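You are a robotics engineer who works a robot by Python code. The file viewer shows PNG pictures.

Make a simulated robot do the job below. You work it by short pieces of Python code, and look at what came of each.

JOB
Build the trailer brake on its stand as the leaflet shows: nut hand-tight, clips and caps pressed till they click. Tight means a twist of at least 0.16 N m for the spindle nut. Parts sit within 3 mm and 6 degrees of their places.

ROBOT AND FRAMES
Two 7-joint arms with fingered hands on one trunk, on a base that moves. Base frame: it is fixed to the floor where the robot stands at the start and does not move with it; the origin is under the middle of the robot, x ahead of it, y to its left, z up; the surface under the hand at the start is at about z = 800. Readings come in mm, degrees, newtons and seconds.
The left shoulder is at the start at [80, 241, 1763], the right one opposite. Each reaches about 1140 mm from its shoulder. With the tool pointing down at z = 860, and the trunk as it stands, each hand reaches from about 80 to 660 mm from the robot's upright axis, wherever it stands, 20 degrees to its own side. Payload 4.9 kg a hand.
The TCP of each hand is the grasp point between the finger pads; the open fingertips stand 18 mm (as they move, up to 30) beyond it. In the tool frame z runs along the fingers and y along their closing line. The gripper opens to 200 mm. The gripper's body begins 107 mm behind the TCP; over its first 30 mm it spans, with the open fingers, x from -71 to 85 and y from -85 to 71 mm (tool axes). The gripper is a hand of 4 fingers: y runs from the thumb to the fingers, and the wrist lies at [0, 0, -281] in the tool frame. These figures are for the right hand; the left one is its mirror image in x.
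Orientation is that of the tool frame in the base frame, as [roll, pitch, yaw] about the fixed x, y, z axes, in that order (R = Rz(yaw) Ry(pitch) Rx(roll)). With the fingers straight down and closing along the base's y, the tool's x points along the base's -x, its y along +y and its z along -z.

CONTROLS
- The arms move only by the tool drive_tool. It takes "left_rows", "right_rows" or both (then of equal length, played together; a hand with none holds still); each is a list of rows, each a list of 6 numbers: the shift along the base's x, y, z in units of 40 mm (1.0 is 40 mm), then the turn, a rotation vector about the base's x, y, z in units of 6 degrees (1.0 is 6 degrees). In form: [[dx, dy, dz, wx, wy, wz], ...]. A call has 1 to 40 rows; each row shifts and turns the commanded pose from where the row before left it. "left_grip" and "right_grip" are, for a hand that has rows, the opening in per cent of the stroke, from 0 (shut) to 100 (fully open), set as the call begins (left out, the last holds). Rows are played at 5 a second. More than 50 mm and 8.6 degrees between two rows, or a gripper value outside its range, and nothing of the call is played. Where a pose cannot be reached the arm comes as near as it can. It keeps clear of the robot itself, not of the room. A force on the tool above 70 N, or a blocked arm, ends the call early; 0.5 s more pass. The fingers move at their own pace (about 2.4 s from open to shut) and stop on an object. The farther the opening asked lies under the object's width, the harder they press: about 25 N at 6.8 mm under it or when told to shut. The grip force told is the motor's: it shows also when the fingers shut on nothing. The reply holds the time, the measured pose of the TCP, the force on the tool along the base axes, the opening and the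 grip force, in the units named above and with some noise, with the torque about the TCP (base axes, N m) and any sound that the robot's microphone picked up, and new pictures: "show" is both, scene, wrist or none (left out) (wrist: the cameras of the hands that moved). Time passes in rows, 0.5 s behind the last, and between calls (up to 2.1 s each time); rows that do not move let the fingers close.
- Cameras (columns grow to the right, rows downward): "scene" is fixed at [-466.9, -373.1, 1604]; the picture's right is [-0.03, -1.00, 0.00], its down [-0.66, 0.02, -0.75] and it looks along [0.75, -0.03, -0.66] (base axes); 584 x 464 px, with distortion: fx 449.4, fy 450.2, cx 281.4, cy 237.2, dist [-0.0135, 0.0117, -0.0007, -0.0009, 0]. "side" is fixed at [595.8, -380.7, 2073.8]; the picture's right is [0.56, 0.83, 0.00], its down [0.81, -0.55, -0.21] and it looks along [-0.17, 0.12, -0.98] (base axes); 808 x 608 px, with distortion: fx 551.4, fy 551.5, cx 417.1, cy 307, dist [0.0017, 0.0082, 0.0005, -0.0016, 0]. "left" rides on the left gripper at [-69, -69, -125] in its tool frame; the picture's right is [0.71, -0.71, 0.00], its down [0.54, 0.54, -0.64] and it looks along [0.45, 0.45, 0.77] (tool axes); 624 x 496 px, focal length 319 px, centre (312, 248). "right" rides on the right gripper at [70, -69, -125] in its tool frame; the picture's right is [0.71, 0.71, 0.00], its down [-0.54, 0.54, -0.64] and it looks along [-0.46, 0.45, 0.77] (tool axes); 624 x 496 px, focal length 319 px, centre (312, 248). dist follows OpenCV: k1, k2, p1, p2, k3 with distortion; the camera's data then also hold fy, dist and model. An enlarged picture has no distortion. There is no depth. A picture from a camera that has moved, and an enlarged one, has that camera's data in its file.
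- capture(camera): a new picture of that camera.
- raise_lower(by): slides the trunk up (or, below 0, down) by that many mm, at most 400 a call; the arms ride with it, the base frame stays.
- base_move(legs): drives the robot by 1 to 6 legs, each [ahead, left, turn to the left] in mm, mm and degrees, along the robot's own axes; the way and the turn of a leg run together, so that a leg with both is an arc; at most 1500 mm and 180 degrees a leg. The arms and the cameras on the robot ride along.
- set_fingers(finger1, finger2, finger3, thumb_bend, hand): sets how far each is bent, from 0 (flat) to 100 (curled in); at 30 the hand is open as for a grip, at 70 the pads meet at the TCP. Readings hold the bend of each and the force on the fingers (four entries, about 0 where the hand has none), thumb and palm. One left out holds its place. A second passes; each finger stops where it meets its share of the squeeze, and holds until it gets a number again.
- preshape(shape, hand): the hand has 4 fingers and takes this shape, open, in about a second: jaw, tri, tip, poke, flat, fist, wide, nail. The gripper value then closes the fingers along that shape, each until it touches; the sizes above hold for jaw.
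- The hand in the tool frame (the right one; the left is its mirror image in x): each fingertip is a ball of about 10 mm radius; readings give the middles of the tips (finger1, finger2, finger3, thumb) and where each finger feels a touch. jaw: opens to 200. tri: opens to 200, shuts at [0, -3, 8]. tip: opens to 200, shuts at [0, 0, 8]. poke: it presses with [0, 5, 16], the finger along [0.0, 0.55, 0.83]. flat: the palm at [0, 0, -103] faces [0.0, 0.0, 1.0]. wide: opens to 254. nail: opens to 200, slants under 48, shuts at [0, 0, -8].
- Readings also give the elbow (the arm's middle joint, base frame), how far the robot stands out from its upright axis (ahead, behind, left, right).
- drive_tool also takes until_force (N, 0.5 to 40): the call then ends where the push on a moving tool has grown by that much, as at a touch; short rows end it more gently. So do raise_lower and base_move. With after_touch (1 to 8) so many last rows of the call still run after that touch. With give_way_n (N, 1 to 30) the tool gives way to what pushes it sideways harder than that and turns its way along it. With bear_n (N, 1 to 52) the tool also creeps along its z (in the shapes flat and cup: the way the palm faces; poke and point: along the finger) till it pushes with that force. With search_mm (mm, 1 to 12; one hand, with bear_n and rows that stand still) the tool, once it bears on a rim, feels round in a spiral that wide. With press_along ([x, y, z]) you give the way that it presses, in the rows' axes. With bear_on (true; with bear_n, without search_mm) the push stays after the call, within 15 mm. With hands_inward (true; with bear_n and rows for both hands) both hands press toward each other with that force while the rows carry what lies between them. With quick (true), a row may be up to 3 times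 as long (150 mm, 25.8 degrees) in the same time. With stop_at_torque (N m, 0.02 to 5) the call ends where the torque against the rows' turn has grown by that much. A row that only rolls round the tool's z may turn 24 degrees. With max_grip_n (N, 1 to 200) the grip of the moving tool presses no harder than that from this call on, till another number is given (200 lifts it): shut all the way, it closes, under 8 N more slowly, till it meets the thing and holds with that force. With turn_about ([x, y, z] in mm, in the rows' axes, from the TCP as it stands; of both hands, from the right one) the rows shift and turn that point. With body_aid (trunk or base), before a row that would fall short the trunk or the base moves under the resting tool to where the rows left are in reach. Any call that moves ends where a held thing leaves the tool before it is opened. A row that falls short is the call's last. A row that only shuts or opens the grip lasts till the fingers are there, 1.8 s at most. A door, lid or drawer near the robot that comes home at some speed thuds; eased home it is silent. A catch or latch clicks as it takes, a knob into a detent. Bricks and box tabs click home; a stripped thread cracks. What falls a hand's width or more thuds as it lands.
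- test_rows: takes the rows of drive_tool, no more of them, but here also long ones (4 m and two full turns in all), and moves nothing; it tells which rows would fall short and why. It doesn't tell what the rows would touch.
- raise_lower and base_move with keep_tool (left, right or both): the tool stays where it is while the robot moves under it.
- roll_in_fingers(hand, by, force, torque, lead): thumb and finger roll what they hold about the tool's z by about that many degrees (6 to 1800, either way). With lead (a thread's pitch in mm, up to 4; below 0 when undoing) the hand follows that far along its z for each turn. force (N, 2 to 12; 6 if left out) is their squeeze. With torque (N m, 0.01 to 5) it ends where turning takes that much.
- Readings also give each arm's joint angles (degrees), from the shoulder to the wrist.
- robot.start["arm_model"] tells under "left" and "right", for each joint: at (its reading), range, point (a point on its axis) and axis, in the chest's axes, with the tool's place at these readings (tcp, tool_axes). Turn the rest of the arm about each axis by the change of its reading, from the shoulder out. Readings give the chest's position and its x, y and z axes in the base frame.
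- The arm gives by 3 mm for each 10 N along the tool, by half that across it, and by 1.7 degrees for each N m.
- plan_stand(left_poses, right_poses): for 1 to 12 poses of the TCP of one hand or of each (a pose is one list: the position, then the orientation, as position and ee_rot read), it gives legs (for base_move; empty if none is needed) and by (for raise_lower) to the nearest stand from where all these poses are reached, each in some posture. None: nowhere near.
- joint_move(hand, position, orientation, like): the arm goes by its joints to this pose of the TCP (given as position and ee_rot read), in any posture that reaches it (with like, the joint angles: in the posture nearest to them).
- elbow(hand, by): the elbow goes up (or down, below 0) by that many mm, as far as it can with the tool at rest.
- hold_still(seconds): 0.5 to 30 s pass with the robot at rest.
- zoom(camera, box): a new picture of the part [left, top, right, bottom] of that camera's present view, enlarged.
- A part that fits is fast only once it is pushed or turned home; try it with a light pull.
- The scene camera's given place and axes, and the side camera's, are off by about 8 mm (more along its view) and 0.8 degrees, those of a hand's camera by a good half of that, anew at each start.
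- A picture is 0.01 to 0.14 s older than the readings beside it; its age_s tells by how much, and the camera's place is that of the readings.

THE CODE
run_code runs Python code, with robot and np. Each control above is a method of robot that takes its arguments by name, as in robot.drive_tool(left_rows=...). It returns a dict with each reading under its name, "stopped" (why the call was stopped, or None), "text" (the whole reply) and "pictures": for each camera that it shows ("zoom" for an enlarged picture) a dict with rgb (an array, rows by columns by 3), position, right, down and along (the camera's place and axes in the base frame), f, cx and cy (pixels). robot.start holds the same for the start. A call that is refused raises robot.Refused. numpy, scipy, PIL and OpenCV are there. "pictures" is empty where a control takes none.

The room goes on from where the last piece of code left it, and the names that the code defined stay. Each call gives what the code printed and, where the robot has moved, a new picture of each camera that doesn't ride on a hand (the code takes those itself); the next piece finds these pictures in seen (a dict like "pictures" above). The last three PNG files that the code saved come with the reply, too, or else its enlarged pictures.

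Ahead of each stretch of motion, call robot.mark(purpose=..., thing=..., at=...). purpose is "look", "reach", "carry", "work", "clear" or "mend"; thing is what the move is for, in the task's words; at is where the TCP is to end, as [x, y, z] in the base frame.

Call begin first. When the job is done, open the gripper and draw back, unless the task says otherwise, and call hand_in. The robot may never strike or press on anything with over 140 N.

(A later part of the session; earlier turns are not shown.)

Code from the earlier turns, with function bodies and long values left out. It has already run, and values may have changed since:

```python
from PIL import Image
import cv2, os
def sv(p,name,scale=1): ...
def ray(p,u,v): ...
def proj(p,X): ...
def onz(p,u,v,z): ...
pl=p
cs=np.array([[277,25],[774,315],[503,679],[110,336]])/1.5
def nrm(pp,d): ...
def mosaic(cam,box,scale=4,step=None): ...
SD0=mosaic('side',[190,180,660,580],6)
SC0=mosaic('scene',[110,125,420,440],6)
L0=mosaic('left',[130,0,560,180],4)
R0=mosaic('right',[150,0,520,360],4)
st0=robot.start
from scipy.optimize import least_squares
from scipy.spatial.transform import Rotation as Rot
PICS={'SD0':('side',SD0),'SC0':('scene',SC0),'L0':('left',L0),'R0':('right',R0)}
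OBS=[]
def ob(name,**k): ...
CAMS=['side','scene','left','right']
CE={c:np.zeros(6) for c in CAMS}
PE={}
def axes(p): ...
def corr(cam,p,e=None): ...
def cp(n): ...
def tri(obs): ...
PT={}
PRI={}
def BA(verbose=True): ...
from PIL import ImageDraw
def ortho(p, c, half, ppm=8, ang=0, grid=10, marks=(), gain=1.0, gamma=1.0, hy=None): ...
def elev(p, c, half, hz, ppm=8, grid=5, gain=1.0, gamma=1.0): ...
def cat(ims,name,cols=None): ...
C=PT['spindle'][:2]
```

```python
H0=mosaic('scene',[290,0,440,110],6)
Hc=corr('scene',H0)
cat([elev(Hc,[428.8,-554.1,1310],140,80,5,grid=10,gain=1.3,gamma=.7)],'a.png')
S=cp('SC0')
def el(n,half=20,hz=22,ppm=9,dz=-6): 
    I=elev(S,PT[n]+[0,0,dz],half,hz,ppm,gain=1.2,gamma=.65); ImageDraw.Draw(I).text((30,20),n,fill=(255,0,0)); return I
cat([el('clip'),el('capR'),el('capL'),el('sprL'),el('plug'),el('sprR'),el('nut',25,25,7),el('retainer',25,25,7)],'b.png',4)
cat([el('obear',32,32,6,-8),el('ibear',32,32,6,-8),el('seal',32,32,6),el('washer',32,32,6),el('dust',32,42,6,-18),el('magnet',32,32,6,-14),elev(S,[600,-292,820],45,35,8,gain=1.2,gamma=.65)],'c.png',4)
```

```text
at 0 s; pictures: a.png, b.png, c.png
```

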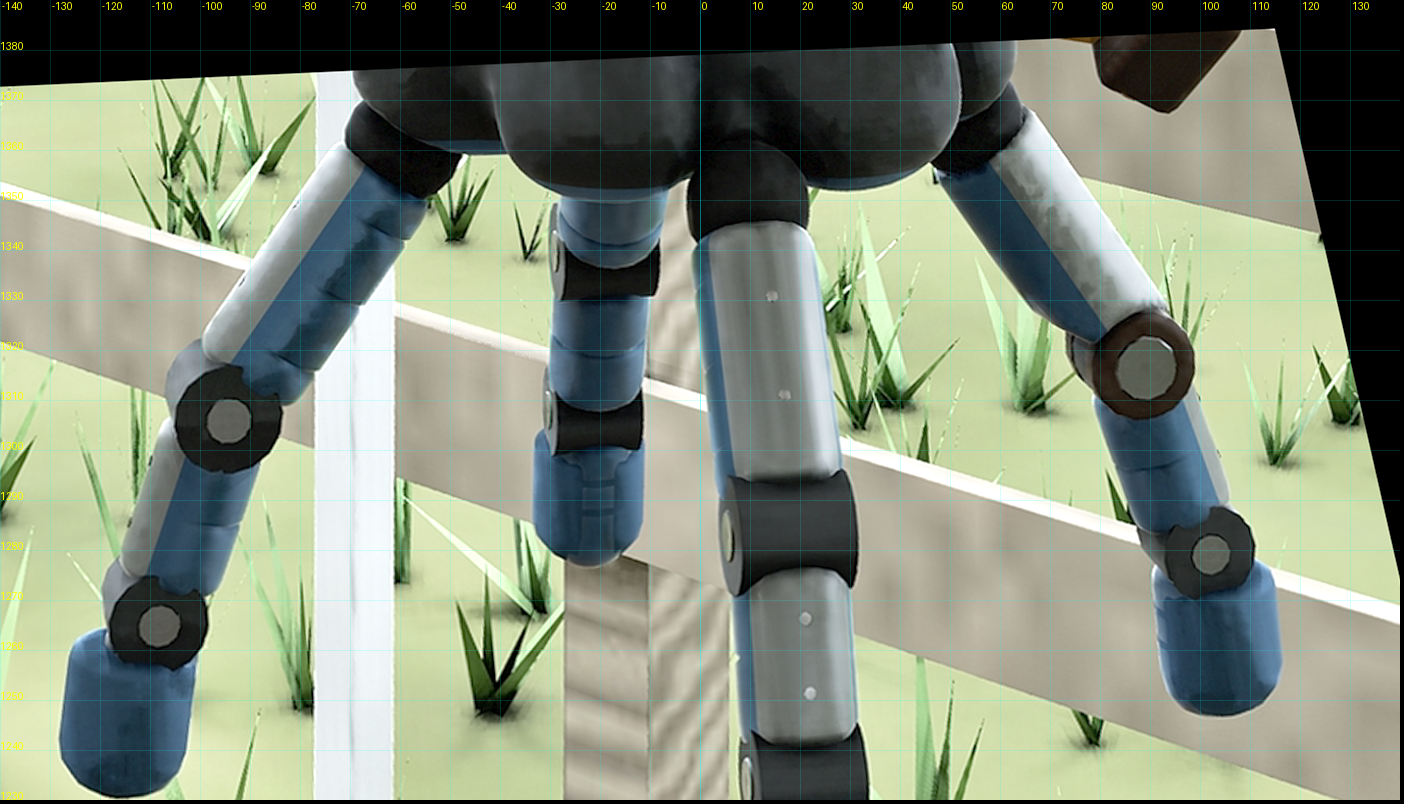

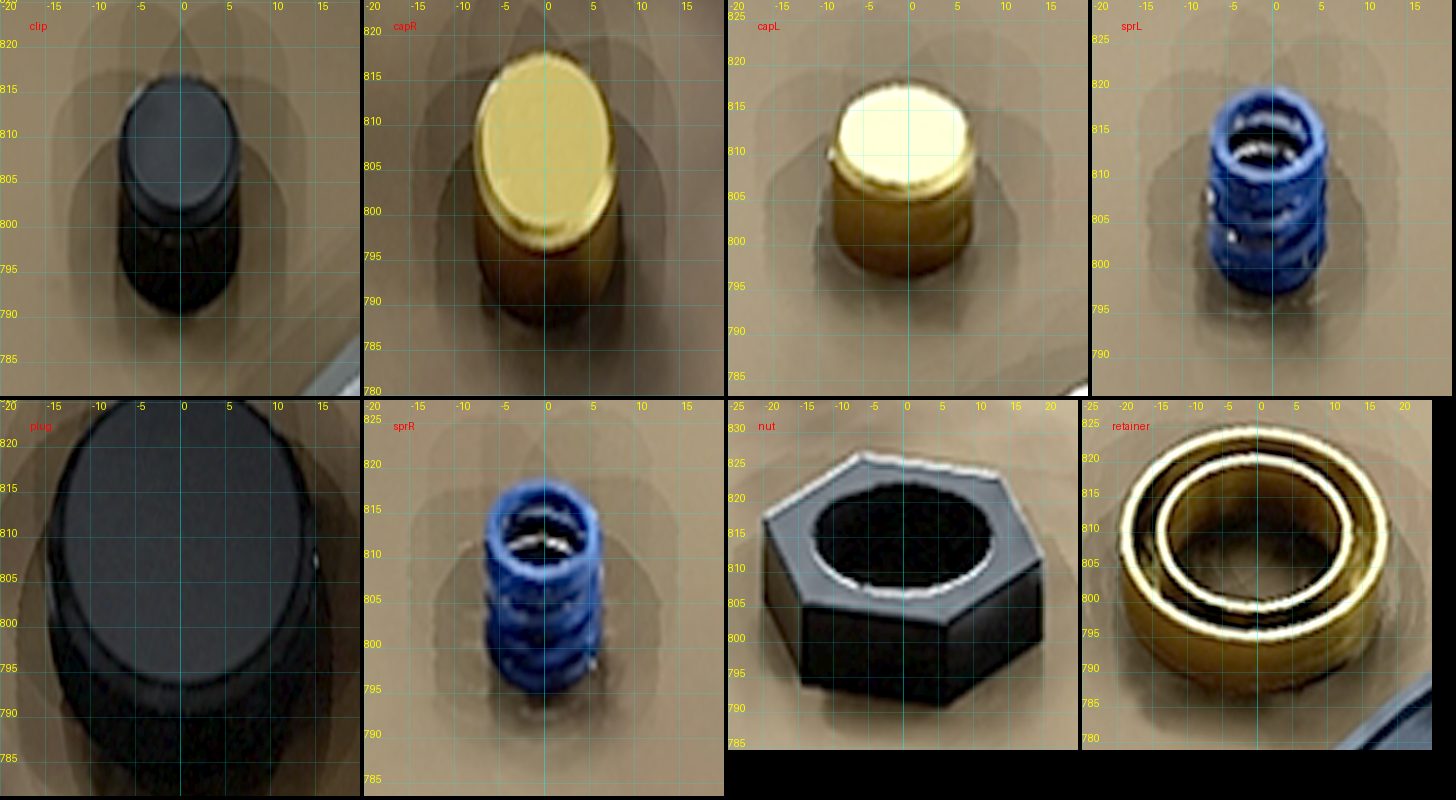

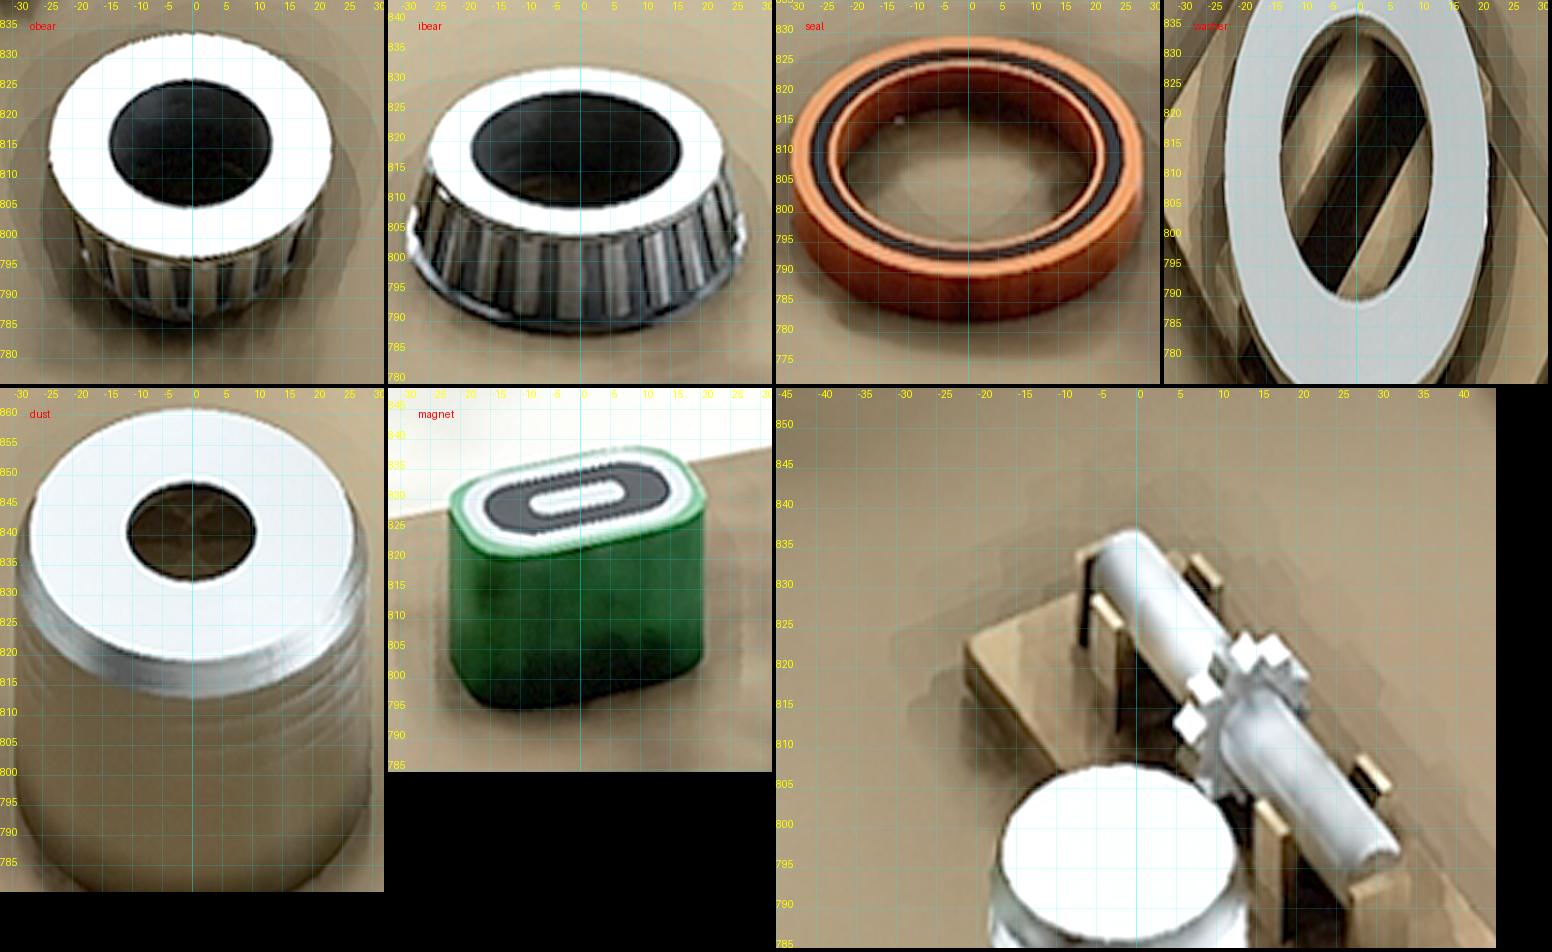

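```python
AM=robot.start['arm_model']
def fk(h,q):
    m=AM[h]; R=np.eye(3); t=np.zeros(3); pts=[]
    for i in range(7):
        a=np.array(m['axis'][i]); a=a/np.linalg.norm(a); p=np.array(m['point'][i])
        pts.append(R@p+t)
        Ri=Rot.from_rotvec(a*np.radians(q[i]-m['at'][i])).as_matrix()
        t=t+R@(p-Ri@p); R=R@Ri
    return R@np.array(m['tcp'])+t, R@np.array(m['tool_axes']).T, pts
def Rz(a): return Rot.from_euler('z',a,degrees=True).as_matrix()
def down(ydir):
    # tool z down, tool y along base direction ydir (deg)
    a=np.radians(ydir); y=np.array([np.cos(a),np.sin(a),0]); z=np.array([0,0,-1.]); return np.stack([np.cross(y,z),y,z],1)
def eul(R): return Rot.from_matrix(R).as_euler('xyz',degrees=True)
def ik(h,P,R,st,q0=None):
    # st = x,y,heading,chest z
    Rc=Rz(st[2]); Pl=Rc.T@(np.array(P,float)-[st[0],st[1],st[3]]); Rl=Rc.T@R
    rg=np.array(AM[h]['range']); q0=np.clip(AM[h]['at'] if q0 is None else q0,rg[:,0]+1,rg[:,1]-1)
    def r(q):
        p,M,_=fk(h,q); return np.concatenate([p-Pl,200*Rot.from_matrix(M@Rl.T).as_rotvec(),0.3*((q-rg.mean(1))/(rg[:,1]-rg[:,0])*2)**3])
    s=least_squares(r,q0,bounds=(rg[:,0],rg[:,1]))
    return s.x,np.linalg.norm(s.fun[:6])
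def pose(P,ydir): return [*map(float,P),*eul(down(ydir)).tolist()]
lp=[pose([705,15,818],60),pose([864,2,825],60),pose([796,-181,880],60),pose([354,-310,890],60),pose([354,-310,1080],60),pose([409,-111,806],60),pose([914,-338,820],60),pose([826,-366,820],60)]
rp=[pose([-46,-449,820],30),pose([113,-609,806],30),pose([540,-605,810],30),pose([354,-310,890],30),pose([354,-310,1080],30),pose([174,-356,806],30)]
print(robot.plan_stand(left_poses=lp,right_poses=rp)['text'])
print(robot.plan_stand(left_poses=lp[:6],right_poses=rp+lp[6:])['text'])
SD=cp('SD0')
for uv in [(290,3),(1490,445),(2820,940)]: print(onz(SD,*uv,802))
P=cp('SC0')
print('leaflet', [tri([(cp('SC0'),a),(cp('R0'),b)]) for a,b in [((1272,790),(864,254))]])
```

```text
legs: [[300.0, -75.0, 0.0], [0.0, 0.0, -60.0]]
by: -100.0
legs: [[375.0, 75.0, 0.0], [0.0, 0.0, -15.0]]
by: -100.0
[-123.8 -416.   802. ]
[ 309.  -111.2  802. ]
[766.9 209.  802. ]
leaflet [array([ 364.7, -490.8,  803. ])]
at 0 s; pictures: scene, side
```

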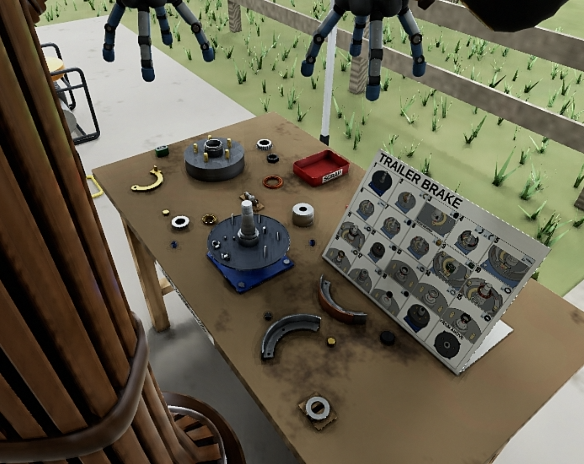

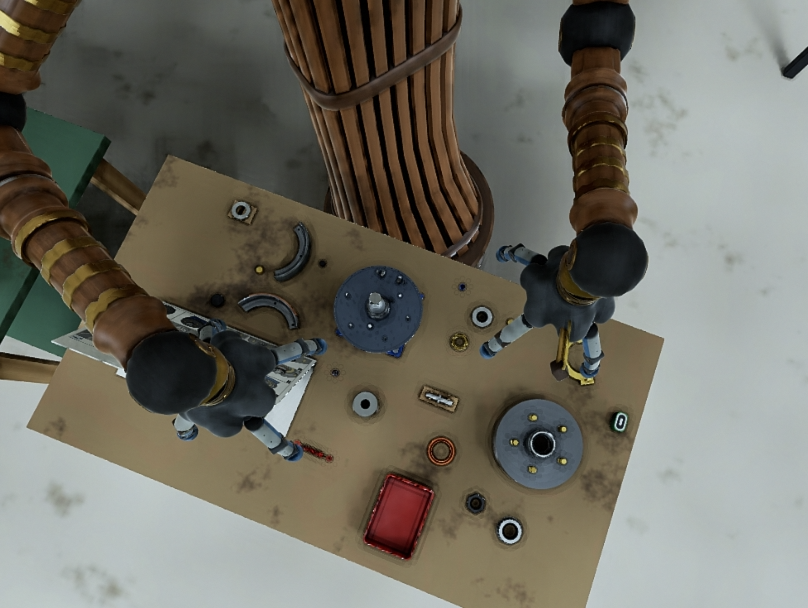

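```python
plc=corr('scene',pl)
LF_bl=onz(plc,*cs[3],802); LF_br=onz(plc,*cs[2],802); LF_tl=tri([(plc,cs[0]),(cp('R0'),(380,335))]); LF_tr=LF_tl+LF_br-LF_bl
print(LF_bl,LF_br,LF_tl,LF_tr, proj(plc,LF_tr),cs[1])
EU=np.array([np.cos(np.radians(215)),np.sin(np.radians(215)),0]); EV=np.array([np.cos(np.radians(305)),np.sin(np.radians(305)),0])
def toB(P): d=np.array([P[0]-C[0],P[1]-C[1],0]); return np.array([d@EU,d@EV,P[2] if len(P)>2 else 0])
for n,P in dict(bl=LF_bl,br=LF_br,tl=LF_tl,foot=onz(SD,575,1540,802),robot=[0,0,0]).items(): print(n,toB(P))
PT['eye2']=onz(SD,643,1578,807.6); PT['adj']=onz(SD,1495,1313,817)
for n in ['levhole','clip','shR_hold','shL_anc','adj','eye1','eye2','sprL','sprR','capL','capR','magnet','seal','ibear','hub','obear','washer','nut','retainer','dust','plug']: print(n,toB(PT[n]))
def scan(h,P,st,ys=range(-180,180,30)):
    out=[]
    for y in ys:
        q,e=ik(h,P,down(y),st); rg=np.array(AM[h]['range'])
        out.append('%4d'%min(np.min(q-rg[:,0]),np.min(rg[:,1]-q)) if e<1 else '   -')
    return ''.join(out)
for st in [(200,80,-55,1560),(200,80,-55,1460)]:
    print(st,''.join('%4d'%y for y in range(-180,180,30)))
    for h,n,P in [('left','ibear',[914,-338,825]),('left','magnet',[864,2,825]),('left','stand',[354,-310,890]),('left','standup',[354,-310,1030]),('left','sprL',[409,-111,806]),('right','washer',[-46,-449,820]),('right','spring',[534,-606,810]),('right','stand',[354,-310,890]),('right','standup',[354,-310,1030]),('right','plug',[113,-609,806])]:
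        print('%6s %10s  '%(h,n),scan(h,P,st))
```

```text
[ 365.2 -491.6  802. ] [  22.6 -732.9  802. ] [ 449.9 -615.1 1063.5] [ 107.2 -856.3 1063.5] [518.  208.8] [516. 210.]
bl [ 95.  155.2 802. ]
br [514.1 156.4 802. ]
tl [  96.5  304.9 1063.5]
foot [ 93.2 337.6 802. ]
robot [ 112.3 -456.9    0. ]
levhole [-457.2 -115.2  812. ]
clip [173.8 -64.9 809.3]
shR_hold [227.7 -62.5 812.2]
shL_anc [178.2  97.7 812.4]
adj [-199.9  135.1  817. ]
eye1 [-16.9 345.9 807.6]
eye2 [ 62.9 340.6 807.6]
sprL [-159.1 -131.   813.8]
sprR [ 43.8 165.1 811.6]
capL [-294.7  -90.6  811.3]
capR [306.7   3.6 807.9]
magnet [-596.8   37.2  830.6]
seal [-245.   241.4  809.5]
ibear [-442.5  344.7  819.5]
hub [-436.1  148.1  883.8]
obear [-227.   -78.8  815.7]
washer [ 408.  -115.4  813.4]
nut [-354.4  317.4  815.6]
retainer [-198.3   -5.5  809.9]
dust [-50.1 205.8 840.6]
plug [369.4 107.  809.3]
(200, 80, -55, 1560) -180-150-120 -90 -60 -30   0  30  60  90 120 150
  left      ibear      -   -  43  43  41  43  40  39  44  46  32   4
  left     magnet     21  10  19  19  19  19  19  19  19  19  19   2
  left      stand      -   -  11  11  11  11  11  11  11   -  10   0
  left    standup      -   -  32  32  32  30  17   1   -   -  15   -
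  left       sprL      -   -  29  29  29  29  30  30  25  19  12   2
 right     washer      -   -  28  28  28  28  29  30  25  18   8   -
 right     spring      -   -  40   -   -   -   -   -   -   -   -   -
 right      stand      -   -  15  11  11  11  11  11  11  11  12   9
 right    standup      -   -   -   -   -   -   -   -   -   -   -   -
 right       plug      -   -  34  20  20  20  20  20  19  18  10   -
(200, 80, -55, 1460) -180-150-120 -90 -60 -30   0  30  60  90 120 150
  left      ibear      -   -  38  30  38  38  38  38  38  39  41  12
  left     magnet     24  12   6   6   6   6   6   6   6   6   6  28
  left      stand      -   -  34  34  34  30  19   0   -   -  15   0
  left    standup      -   -  26  26  26  26   8   -   -   0   0   -
  left       sprL      -   -  20  20  20  20  20  20  20  17  10   0
 right     washer      -   -  20  20  20  20  20  21  21  16   6   -
 right     spring      -   -  38   -   -   -   -   -   -   -   -   -
 right      stand      -   -   0   0   0   0   0   0   0   0   0   0
 right    standup      -   -   -   -   -   -   -   -   -   -   -   -
 right       plug      -   -  35  21  21  21  21  20  20  19  13   -
at 0 s; pictures: none, as the robot has not moved
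```

```python
def fromB(u,v,z): P=np.array([C[0],C[1],0])+u*EU+v*EV; P[2]=z; return P
_A={h:(np.array(AM[h]['axis'])/np.linalg.norm(AM[h]['axis'],axis=1)[:,None],np.array(AM[h]['point']),np.array(AM[h]['at'])) for h in AM}
def fk(h,q):
    a,p,at=_A[h]; Rs=Rot.from_rotvec(a*np.radians(np.asarray(q)-at)[:,None]).as_matrix(); R=np.eye(3); t=np.zeros(3); pts=[]
    for i in range(7):
        pts.append(R@p[i]+t); t=t+R@(p[i]-Rs[i]@p[i]); R=R@Rs[i]
    return R@np.array(AM[h]['tcp'])+t, R@np.array(AM[h]['tool_axes']).T, pts
def best(h,P,st,y):
    rg=np.array(AM[h]['range']); b=None
    s=1 if h=='left' else -1
    for q0 in ([[-20,25,-20,90,10,-100,j] for j in(-90,90)]+[[40,-20,-70,90,60,-80,j] for j in (-90,90)] if h=='left' else [[-74,-56,80,117,55,-97,j] for j in (-90,90)]+[[0,0,30,90,0,-90,j] for j in(-90,90)]):
        q,e=ik(h,P,down(y),st,q0)
        if e<1:
            m=min(np.min(q-rg[:,0]),np.min(rg[:,1]-q))
            if b is None or m>b[0]: b=(m,q)
    return b
for (u,v,cz) in [(-90,-430,1600),(-90,-430,1520)]:
    st=(*fromB(u,v,0)[:2],-55,cz); print(np.array(st))
    for h,n,P in [('left','ibear',[914,-338,835]),('left','magnet',[864,2,825]),('left','stand',[354,-310,890]),('left','standup',[354,-310,1030]),('left','spring',[534,-606,810]),('right','washer',[-46,-449,820]),('right','spring',[534,-606,810]),('right','stand',[354,-310,890]),('right','standup',[354,-310,1030]),('right','plug',[113,-609,806])]:
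        print('%6s %10s  '%(h,n),best(h,P,st,35))
```

```text
[ 181.1   94.   -55.  1600. ]
  left      ibear   (np.float64(25.758307477262818), array([ -5.2,  48.2,  61.2,  27.8, -46.2, -65. ,  68.5]))
  left     magnet   (np.float64(25.900527649433045), array([  0.7,   2.6,  35. ,  87. ,  -1.6, -89.1,  54.3]))
  left      stand   (np.float64(17.13662977138152), array([-44.2,   3.6,   0.9,  94.1,  -0.1, -97.9, 133.3]))
  left    standup   (np.float64(11.43930549300083), array([   7.8,   80.3, -121.7,  109.6,   68.4,  -64.5, -160.6]))
  left     spring   None
 right     washer   (np.float64(32.84513688133803), array([ -39.1,  -33.2,   50.3,  101.3,   25.4,  -79.8, -101. ]))
 right     spring   None
 right      stand   (np.float64(16.62859508135267), array([-32.4,  -9.5,   8. , 107.8,   1.4, -98.4, -65.4]))
 right    standup   (np.float64(1.2016698747174814e-10), array([-103.1,  -19. ,   67.6,  123.8,   19.5, -115. ,  -44.8]))
 right       plug   (np.float64(29.796636106585595), array([  46. ,    8.2,  -23.9,   77.6,    3.4,  -85.2, -112.5]))
[ 181.1   94.   -55.  1520. ]
  left      ibear   (np.float64(38.68898310957083), array([ 36.1,  49.9, -73.6,  50.9,  49. , -76.3, 103.9]))
  left     magnet   (np.float64(14.807641877249125), array([  -3.3,    2.4,   38.8,   98.3,   -1.7, -100.2,   54.2]))
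  left      stand   (np.float64(10.786382455324485), array([   6. ,   76.2, -125.6,  103.7,   65.2,  -60.5, -161.2]))
  left    standup   (np.float64(11.542882136885964), array([  10.3,   84.9, -115. ,  115.8,   73.8,  -70.1, -160.5]))
  left     spring   None
 right     washer   (np.float64(26.875307971836705), array([-40.9, -37.7,  53. , 112.7,  29.3, -88.1, -96.6]))
 right     spring   (np.float64(41.83974877960339), array([ 13.6,  50.8, -74.9,  43.8,  52.1, -71.6, -58.8]))
 right      stand   (np.float64(5.356437536585915), array([ -35.4,   -8.1,   11.2,  117.5,    1.8, -109.6,  -65. ]))
 right    standup   None
 right       plug   (np.float64(18.45454194332433), array([  45.5,    7.2,  -22.4,   89.8,    2.8,  -96.5, -112.9]))
at 0 s; pictures: none, as the robot has not moved
```

```python
ims=[]
for cam in ['side','scene']:
    p=corr(cam,robot.capture(camera=cam)['pictures'][cam]); I=Image.fromarray(p['rgb']); d=ImageDraw.Draw(I)
    for z,col in [(200,'white'),(500,'yellow'),(800,'red'),(1100,'cyan')]:
        for r in (150,200):
            a=np.linspace(0,2*np.pi,60); uv=proj(p,np.stack([r*np.cos(a),r*np.sin(a),z+0*a],1)); d.line([tuple(x) for x in uv],fill=col)
    ims.append(I)
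cat(ims,'a.png')
```

```text
at 0 s; pictures: a.png
```

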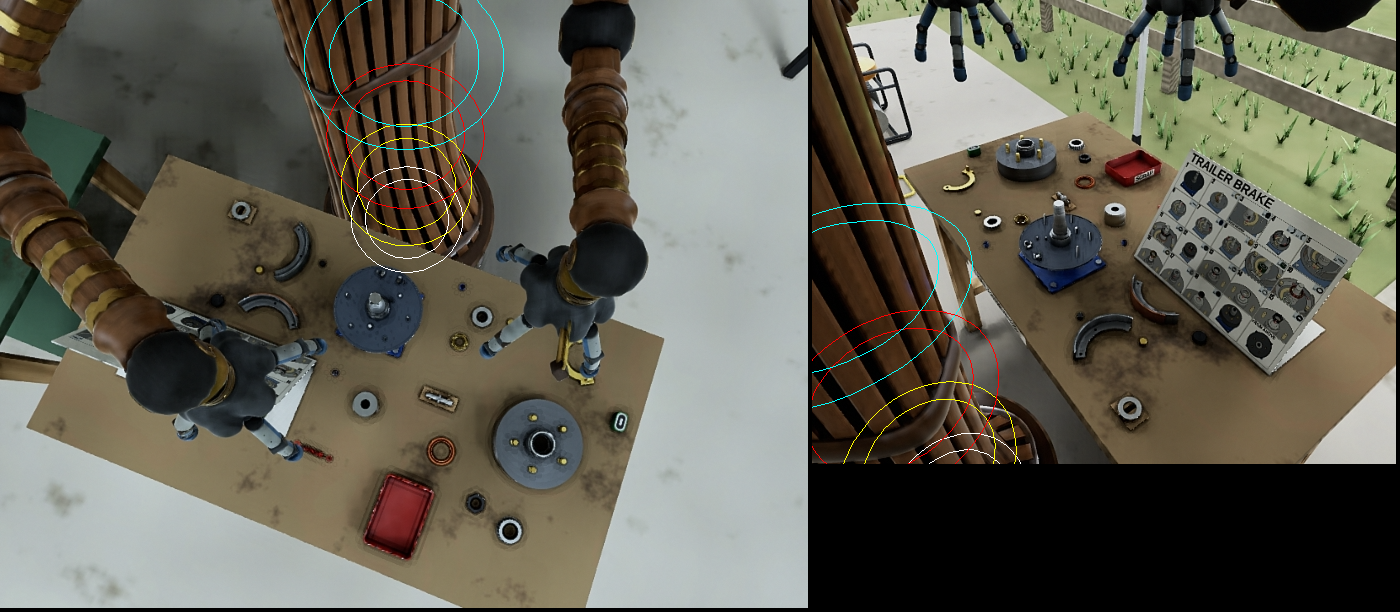

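```python
ST=dict(robot.start)
def upd(r):
    for k,v in r.items():
        if k!='pictures': ST[k]=v
    return r
def Pn(h): return np.array(ST[h+'_position'],float)
def Rn(h): return Rot.from_euler('xyz',ST[h+'_ee_rot'],degrees=True).as_matrix()
def ydir(h): y=Rn(h)[:,1]; return np.degrees(np.arctan2(y[1],y[0]))
def rep(r,h):
    extra=[l for l in r['text'].split('\n') if not l.startswith(('left_','right_','time:','trunk travel','robot x','stands out','chest '))]
    for hh in ([h] if h in('left','right') else ['left','right']):
        print(hh,'t=%.1f'%ST['time'],'P',Pn(hh),'rot',ST[hh+'_ee_rot'],'F',ST[hh+'_ft_force'],'T',ST[hh+'_ft_torque'],'w',ST[hh+'_grip_width'],'gf',ST[hh+'_gripper_force'],'ff',ST[hh+'_finger forces'],'\n    q',ST[hh+'_joint angles'],'tips',ST[hh+'_fingertips'],'chest',ST['chest position'][2])
    if r.get('stopped'): print('STOPPED',r['stopped'])
    if extra: print('   |',' | '.join(extra))
tgt=fromB(-90,-440,0); print(tgt)
th=np.radians(-55); d=Rz(27.5)@tgt/(np.sin(th/2)/(th/2))
robot.mark(purpose='reach',thing='lever (face the bench first)',at=[416,-440,1233])
r=upd(robot.base_move(legs=[[float(d[0]),float(d[1]),-55.0]])); print(r['text'])
```

```text
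[175.4 102.1   0. ]
time: 2.8
left_position: [413.6, -434.5, 1233.7]
left_ee_rot: [179.7, -0.2, 125.5]
left_ft_force: [0.5, -0.6, 0.5]
left_ft_torque: [0.04, 0.01, -0.01]
left_grip_width: 199.9
left_gripper_force: 0.1
left_shape: jaw
left_bend: [30.0, 30.0, 30.0, 30.0]
left_finger forces: [0.0, 0.1, 0.0, 0.0, 0.0, 0.0]
left_fingertips: [[-109.9, 0.4, 8.1], [-0.1, 110.5, 8.0], [110.1, 0.0, 7.9], [0.3, -110.0, 7.8]]
left_joint angles: [-19.8, 25.4, -21.6, 91.8, 10.0, -115.3, 133.8]
left_elbow: [463.5, -43.1, 1375.1]
right_position: [-28.6, -567.2, 1257.9]
right_ee_rot: [179.8, 0.0, 125.4]
right_ft_force: [-0.3, 0.3, 0.6]
right_ft_torque: [-0.01, -0.01, 0.01]
right_grip_width: 199.6
right_gripper_force: 0.0
right_shape: jaw
right_bend: [30.0, 30.0, 30.0, 30.0]
right_finger forces: [0.0, 0.0, 0.0, 0.0, 0.0, 0.0]
right_fingertips: [[109.2, -0.7, 8.1], [1.2, 109.1, 7.1], [-109.1, 0.7, 8.1], [-0.1, -109.0, 7.9]]
right_joint angles: [-73.8, -56.1, 80.2, 117.6, 55.7, -97.6, -78.0]
right_elbow: [-307.3, -262.1, 1506.2]
trunk travel left (down, up): [-781.0, 59.0]
robot x, y, heading: [178.0, 104.0, -54.5]
stands out: [698.0, 300.0, 338.0, 692.0]
chest position: [173.5, 100.0, 1763.8]
chest axes: [[0.5796, -0.8149, -0.0015], [0.8149, 0.5796, 0.0014], [-0.0003, -0.0021, 1.0]]
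at 3 s; pictures: scene, side
```

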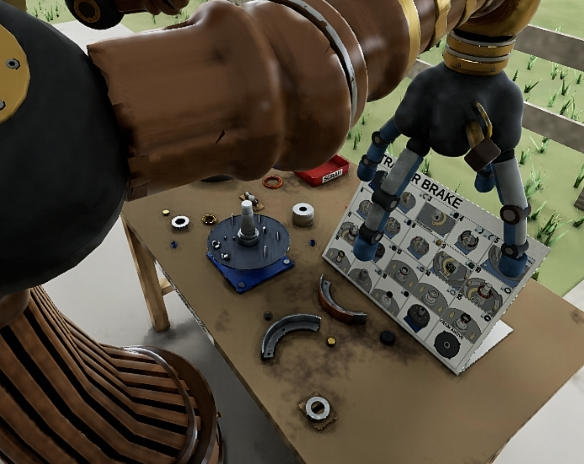

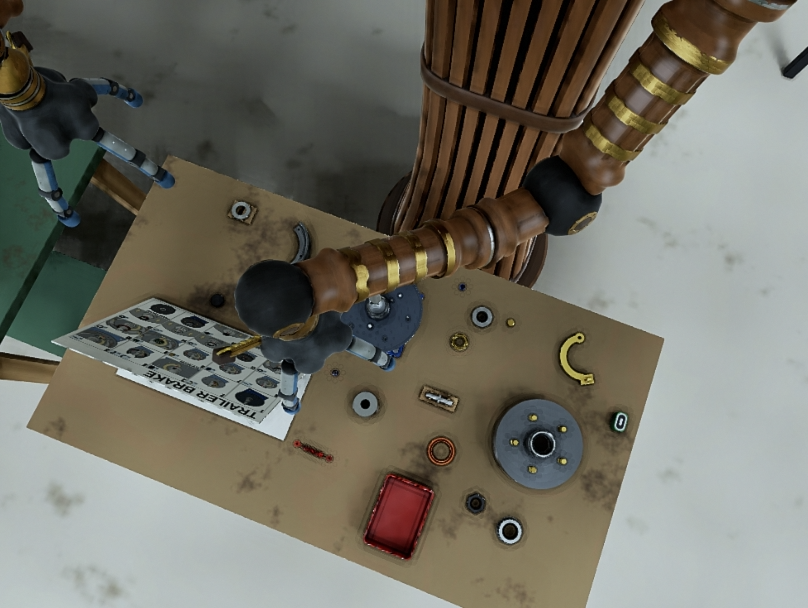

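```python
np.set_printoptions(precision=2)
for i in range(4):
    r=robot.capture(camera='left'); p=r['pictures']['left']; print(list(r.keys()),p['position'],p['along']*100)
L1=mosaic('left',[100,0,520,330],4); R1=mosaic('right',[100,0,520,330],4)
PICS['L1']=('left',L1); PICS['R1']=('right',R1)
def show(n,name=None,labels=True,only=None):
    p=cp(n); I=Image.fromarray(p['rgb']); d=ImageDraw.Draw(I)
    for k,X in PT.items():
        if only and k not in only: continue
        if (X-p['position'])@p['along']<=0: continue
        u,v=proj(p,X)
        if 0<u<I.width and 0<v<I.height:
            d.line([(u-4,v),(u+4,v)],fill=(255,0,255)); d.line([(u,v-4),(u,v+4)],fill=(255,0,255))
            if labels: d.text((u+8,v-14),k,fill=(0,255,255))
    if name: I.save(name)
    return I
show('L1','a.png'); show('R1','b.png')
```

```text
['stopped', 'text', 'taken', 'pictures'] [ 396.2 -532.1 1358. ] [ 10.87  63.87 -76.17]
['stopped', 'text', 'taken', 'pictures'] [ 396.2 -532.1 1358. ] [ 10.87  63.87 -76.17]
['stopped', 'text', 'taken', 'pictures'] [ 396.2 -532.1 1358. ] [ 10.87  63.87 -76.17]
['stopped', 'text', 'taken', 'pictures'] [ 396.2 -532.1 1358. ] [ 10.87  63.87 -76.17]
at 3 s; pictures: a.png, b.png
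```

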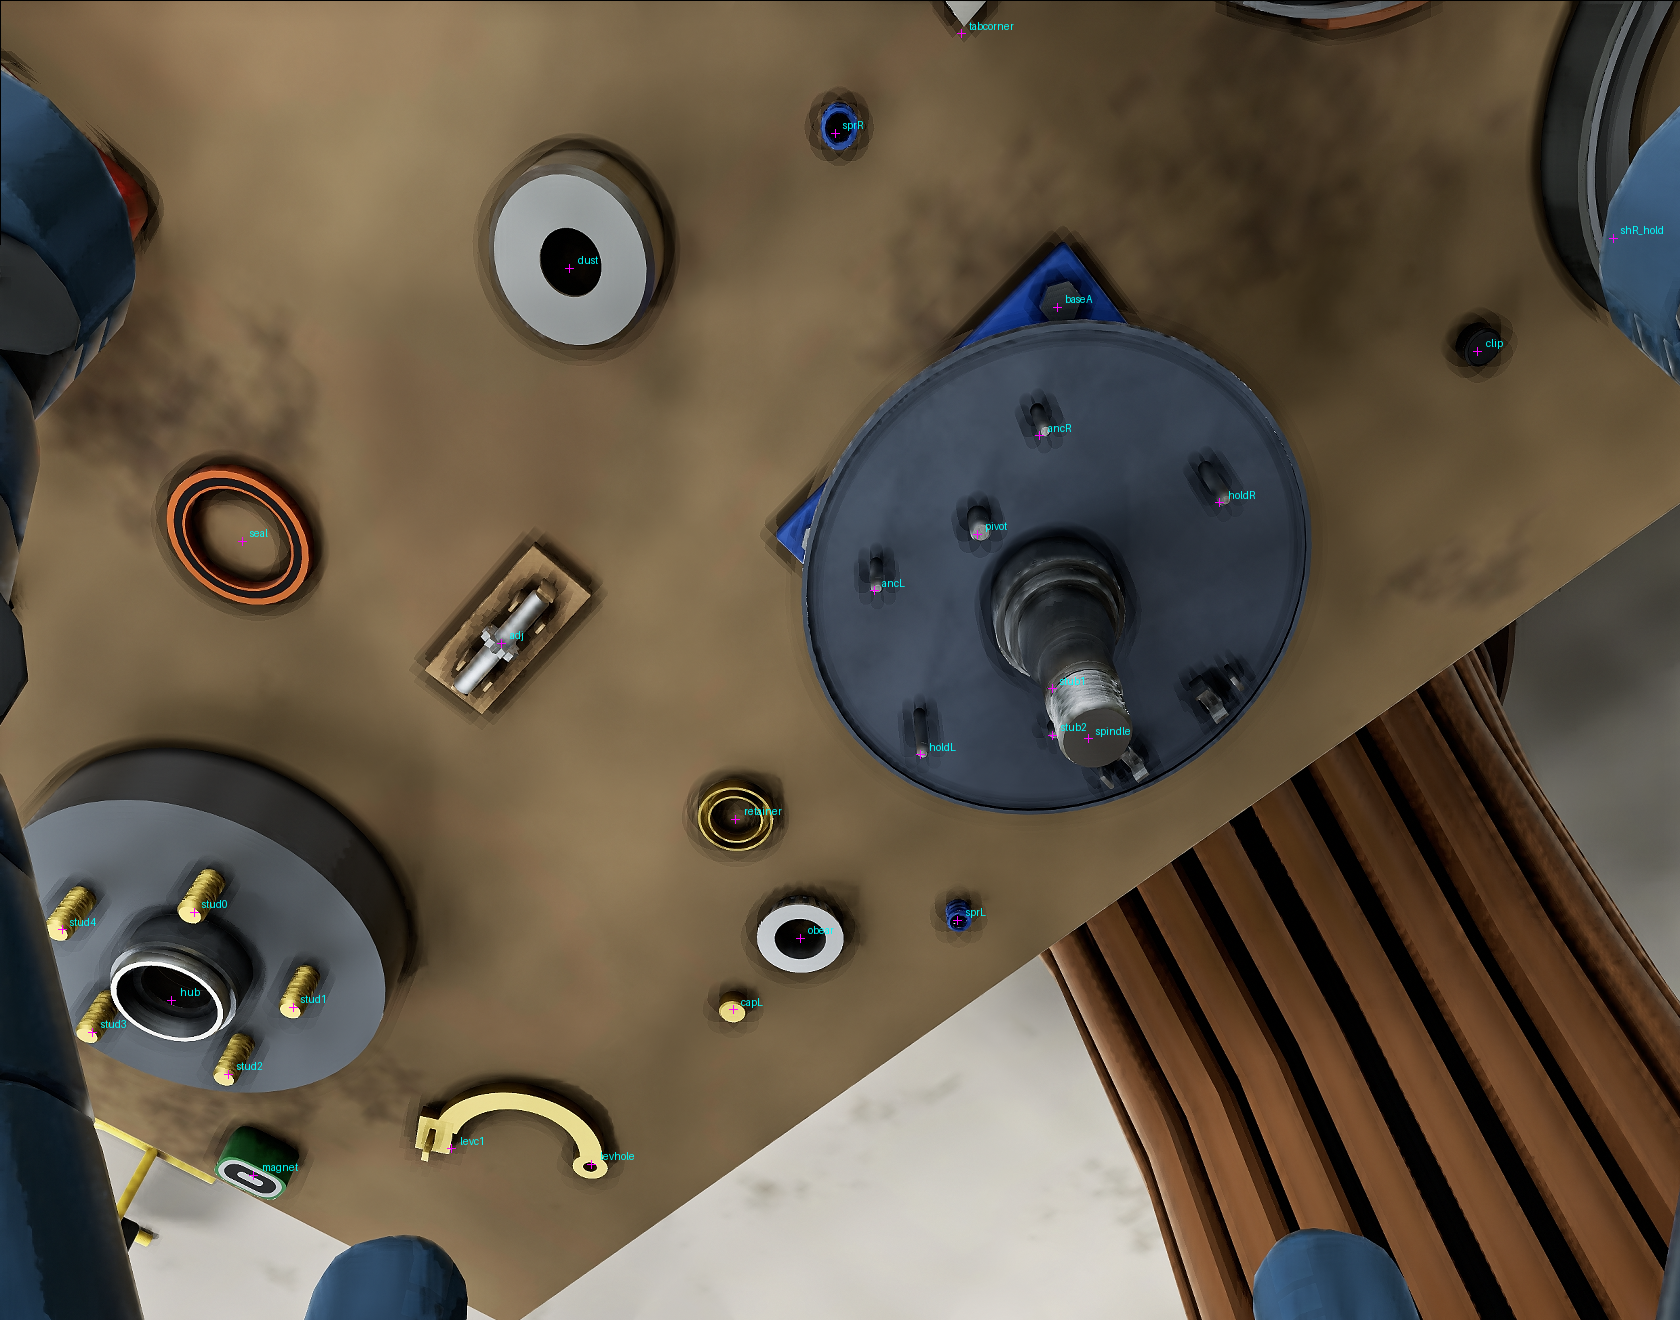

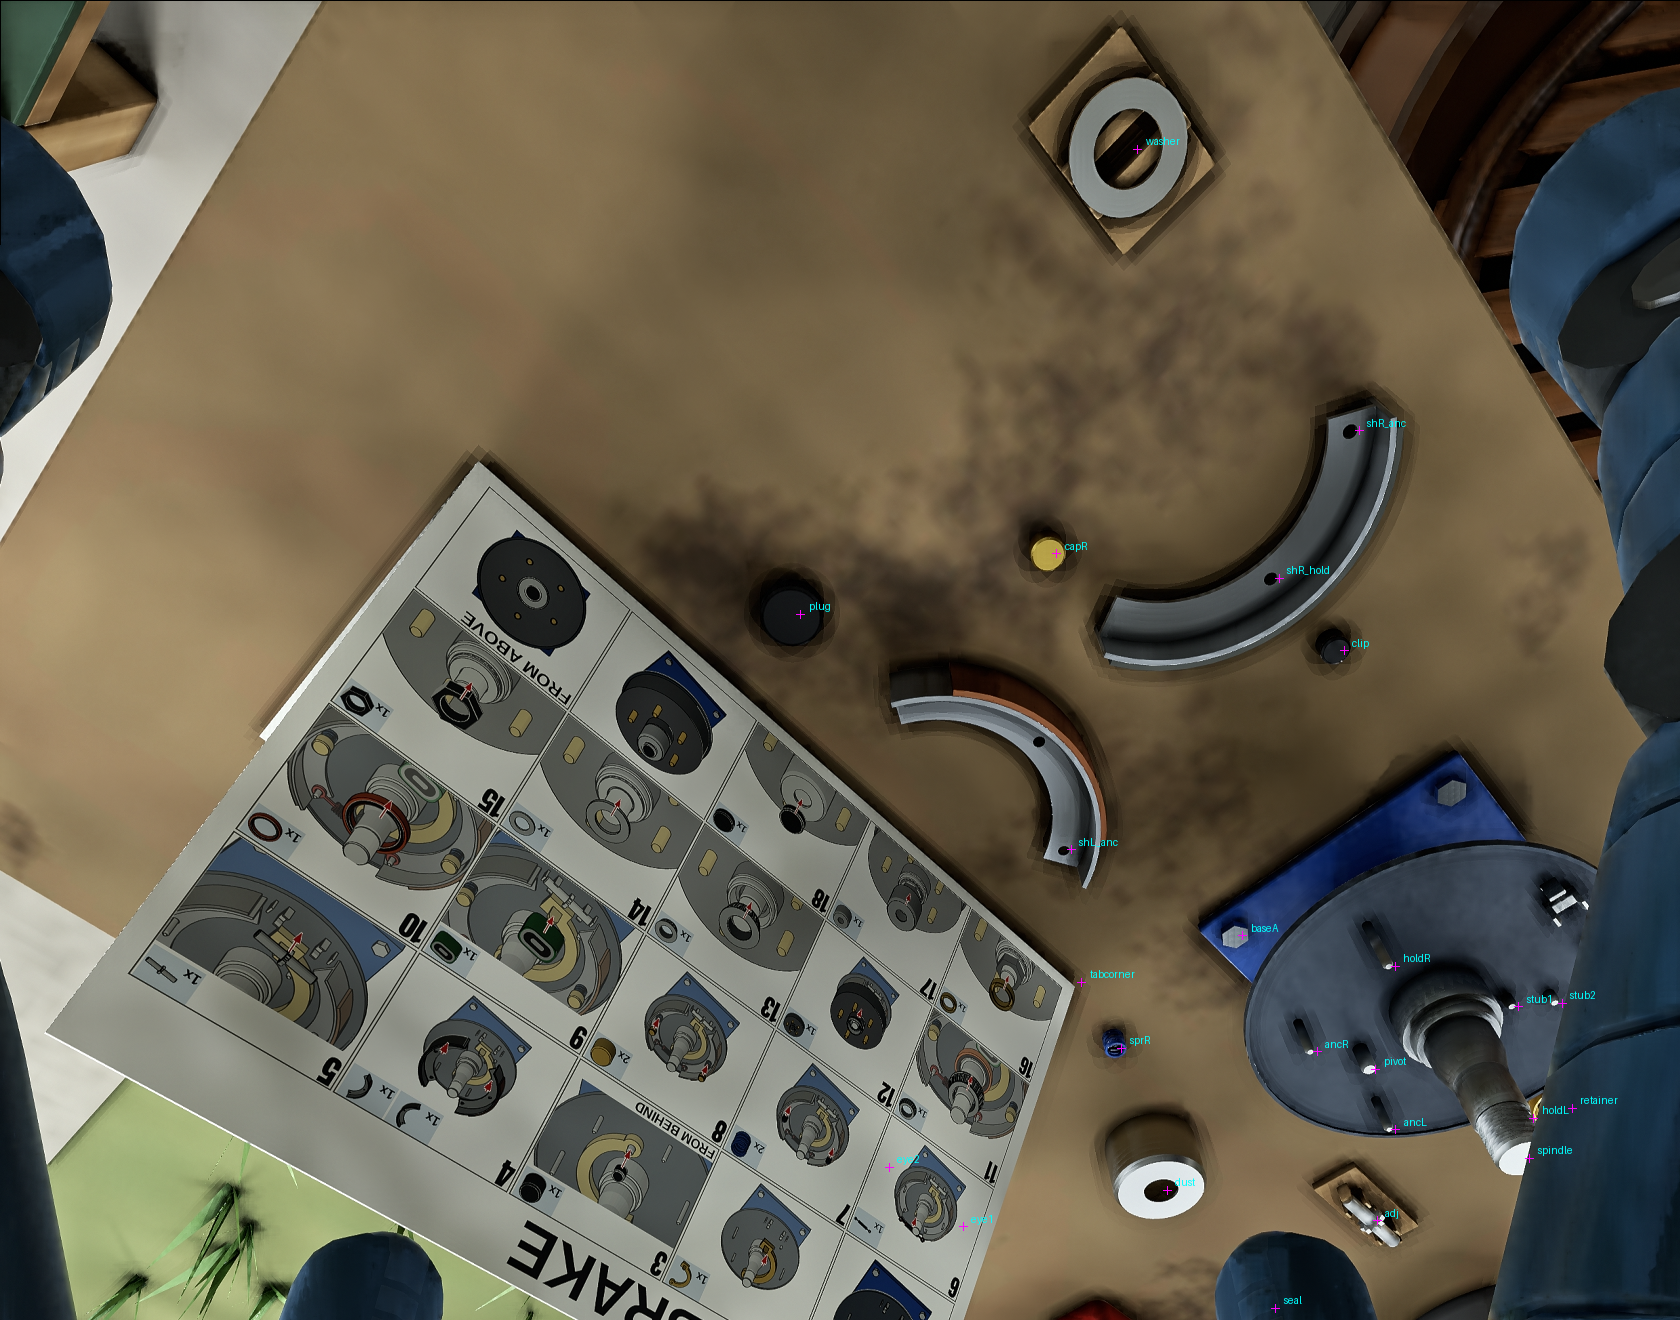

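```python
def obp(pn,**k):
    for name,uv in k.items(): OBS.append((name,pn,np.array(uv[:2],float),uv[2] if len(uv)>2 else 1.0))
obp('L1',sprR=(839,128),dust=(570,262),seal=(238,535),baseA=(1060,299),ancR=(1045,431),holdR=(1225,499),pivot=(981,533),ancL=(876,589),holdL=(922,753),spindle=(1095,737),retainer=(735,819),obear=(800,939),capL=(732,1012),sprL=(957,921),hub=(167,999),stud0=(190,913),stud1=(291,1009),stud2=(224,1077),stud3=(87,1034),stud4=(57,931),magnet=(251,1178),levhole=(590,1167),clip=(1481,345),tabcorner=(964,24,2))
obp('R1',washer=(1128,149),shR_anc=(1350,431),shR_hold=(1271,579),capR=(1047,554),plug=(791,616),clip=(1335,652),shL_anc=(1063,850),shL_hold=(1039,742),baseA=(1235,937),holdR=(1388,966),ancR=(1310,1052),pivot=(1369,1070),ancL=(1389,1129),stub1=(1512,1006),stub2=(1555,1003),sprR=(1115,1050),dust=(1161,1190))
obp('SD0',shL_hold=(511,740),capL=(1922,854,2))
for h,p in (('left',L1),('right',R1)):
    print(h,Rn(h).T@(p['position']-Pn(h)),(Rn(h).T@axes(p)*100).T)
for h,p in (('left',L0),('right',R0)):
    R=Rot.from_euler('xyz',st0[h+'_ee_rot'],degrees=True).as_matrix(); print(h,R.T@(p['position']-st0[h+'_position']),(R.T@axes(p)*100).T)
import inspect
PSIG=np.array([.3,.3,.3,.08,.08,.08])
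def BA(verbose=True):
    names=sorted({o[0] for o in OBS}); idx={n:i for i,n in enumerate(names)}
    hp=[n for n in PICS if PICS[n][0] in('left','right') and any(o[1]==n for o in OBS)]
    X0=np.array([PT[n] if n in PT else (PRI[n][0] if n in PRI else tri([(cp(o[1]),o[2]) for o in OBS if o[0]==n])) for n in names])
    x0=np.concatenate([np.concatenate([CE[c] for c in CAMS]),np.concatenate([PE.get(n,np.zeros(6)) for n in hp]),X0.ravel()])
    byp={}
    for o in OBS: byp.setdefault(o[1],[]).append(o)
    arr={n:(np.array([idx[o[0]] for o in l]),np.array([o[2] for o in l]),np.array([o[3] for o in l])) for n,l in byp.items()}
    k0=24+6*len(hp)
    def res(x):
        r=[];X=x[k0:].reshape(-1,3)
        for n,(ii,uv,s) in arr.items():
            c,p=PICS[n]; e=x[6*CAMS.index(c):][:6]
            if n in hp: e=e+x[24+6*hp.index(n):][:6]
            r.append(((proj(corr(c,p,e),X[ii])-uv)/s[:,None]).ravel())
        for i,c in enumerate(CAMS):
            s=np.array([5,5,10,.5,.5,.5]) if i<2 else np.array([3,3,4,.3,.3,.3])
            r.append(x[6*i:6*i+6]/s)
        r.append((x[24:k0].reshape(-1,6)/PSIG).ravel())
        for n,(P,s) in PRI.items():
            if n in idx: r.append((X[idx[n]]-P)/s)
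        return np.concatenate(r)
    s=least_squares(res,x0,loss='soft_l1',f_scale=2,x_scale='jac',max_nfev=30)
    x=s.x
    for i,c in enumerate(CAMS): CE[c]=x[6*i:6*i+6].copy()
    for i,n in enumerate(hp): PE[n]=x[24+6*i:][:6].copy()
    for n in names: PT[n]=x[k0:].reshape(-1,3)[idx[n]].copy()
    if verbose:
        for c in CAMS: print(c,np.round(CE[c],2).tolist())
        for n in hp[-6:]: print(' ',n,PE[n])
        for o in OBS:
            e=proj(cp(o[1]),PT[o[0]])-o[2]
            if np.linalg.norm(e)/o[3]>2.5: print('  res',o[0],o[1],e)
        print('rms',np.sqrt(np.mean(s.fun**2)))
    return s
s=BA()
for n in PT: print(n,PT[n],end='; ')
```

```text
left [ -68.92  -70.19 -124.91] [[ 70.75 -70.67   0.06]
 [ 54.15  54.15 -64.31]
 [ 45.42  45.54  76.58]]
right [  70.13  -68.72 -125.24] [[ 70.63  70.79   0.13]
 [-54.21  54.2  -64.21]
 [-45.53  45.28  76.66]]
left [ -70.48  -69.9  -124.72] [[ 70.69 -70.73   0.25]
 [ 54.31  54.05 -64.25]
 [ 45.31  45.55  76.63]]
right [  68.62  -68.78 -127.  ] [[ 70.69  70.73   0.04]
 [-54.11  54.11 -64.37]
 [-45.55  45.48  76.53]]
side [-0.56, 0.9, -12.16, -0.46, 0.42, 0.01]
scene [0.9, 2.71, 10.36, -0.28, -0.66, -0.92]
left [-2.25, -1.3, 0.74, -0.24, 0.28, 0.31]
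right [5.23, -0.1, -4.22, 0.69, -0.12, -0.0]
  L0 [ 0.03  0.08 -0.08 -0.08  0.03  0.02]
  R0 [ 0.01  0.03 -0.02  0.03 -0.04 -0.01]
  L1 [-0.05 -0.1   0.09  0.06 -0.01 -0.  ]
  R1 [ 0.03 -0.03 -0.    0.    0.03  0.01]
  res spindle SD0 [-1.66  1.87]
  res spindle R0 [2.19 2.5 ]
  res tabcorner R0 [-1.02 -2.32]
  res baseA L1 [0.15 2.63]
rms 0.6496825388140263
ancL [ 418.22 -336.78  893.07]; ancR [ 352.11 -382.72  892.96]; baseA [ 334.74 -402.95  811.09]; capL [540.95 -67.8  809.16]; capR [ 100.82 -490.81  807.71]; clip [ 171.04 -358.3   808.37]; dust [ 510.3  -451.88  839.04]; eye1 [ 563.42 -586.23  806.19]; holdL [ 409.98 -269.75  903.12]; holdR [ 291.95 -352.29  902.74]; hub [ 794.78 -182.57  880.58]; ibear [ 912.84 -340.68  816.4 ]; levc1 [743.88  18.59 807.24]; levhole [660.04  45.49 809.34]; magnet [862.86   0.88 826.82]; nut [ 824.68 -368.88  812.85]; obear [ 492.21 -116.3   813.66]; pivot [ 377.13 -348.82  886.21]; plug [ 108.79 -611.84  809.61]; retainer [ 510.75 -193.02  807.84]; seal [ 691.03 -369.47  806.88]; shL_anc [ 260.39 -494.29  811.83]; shR_anc [  67.73 -359.91  811.54]; shR_hold [ 127.87 -390.97  811.88]; spindle [ 351.09 -311.04  980.26]; sprL [ 406.56 -112.53  811.94]; sprR [ 409.49 -472.33  811.01]; stub1 [ 353.   -275.83  876.62]; stub2 [ 354.21 -254.07  876.68]; stud0 [ 759.94 -228.32  876.43]; stud1 [ 740.66 -164.11  876.26]; stud2 [ 795.45 -125.78  876.29]; stud3 [ 848.56 -166.34  877.15]; stud4 [ 827.16 -229.27  876.4 ]; tabcorner [ 361.29 -493.01  802.06]; washer [ -50.77 -450.9   813.76]; eye2 [ 497.9  -624.97  807.6 ]; adj [ 595.26 -305.93  817.  ]; shL_hold [ 193.52 -502.21  812.12];
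at 3 s; pictures: none, as the robot has not moved
```

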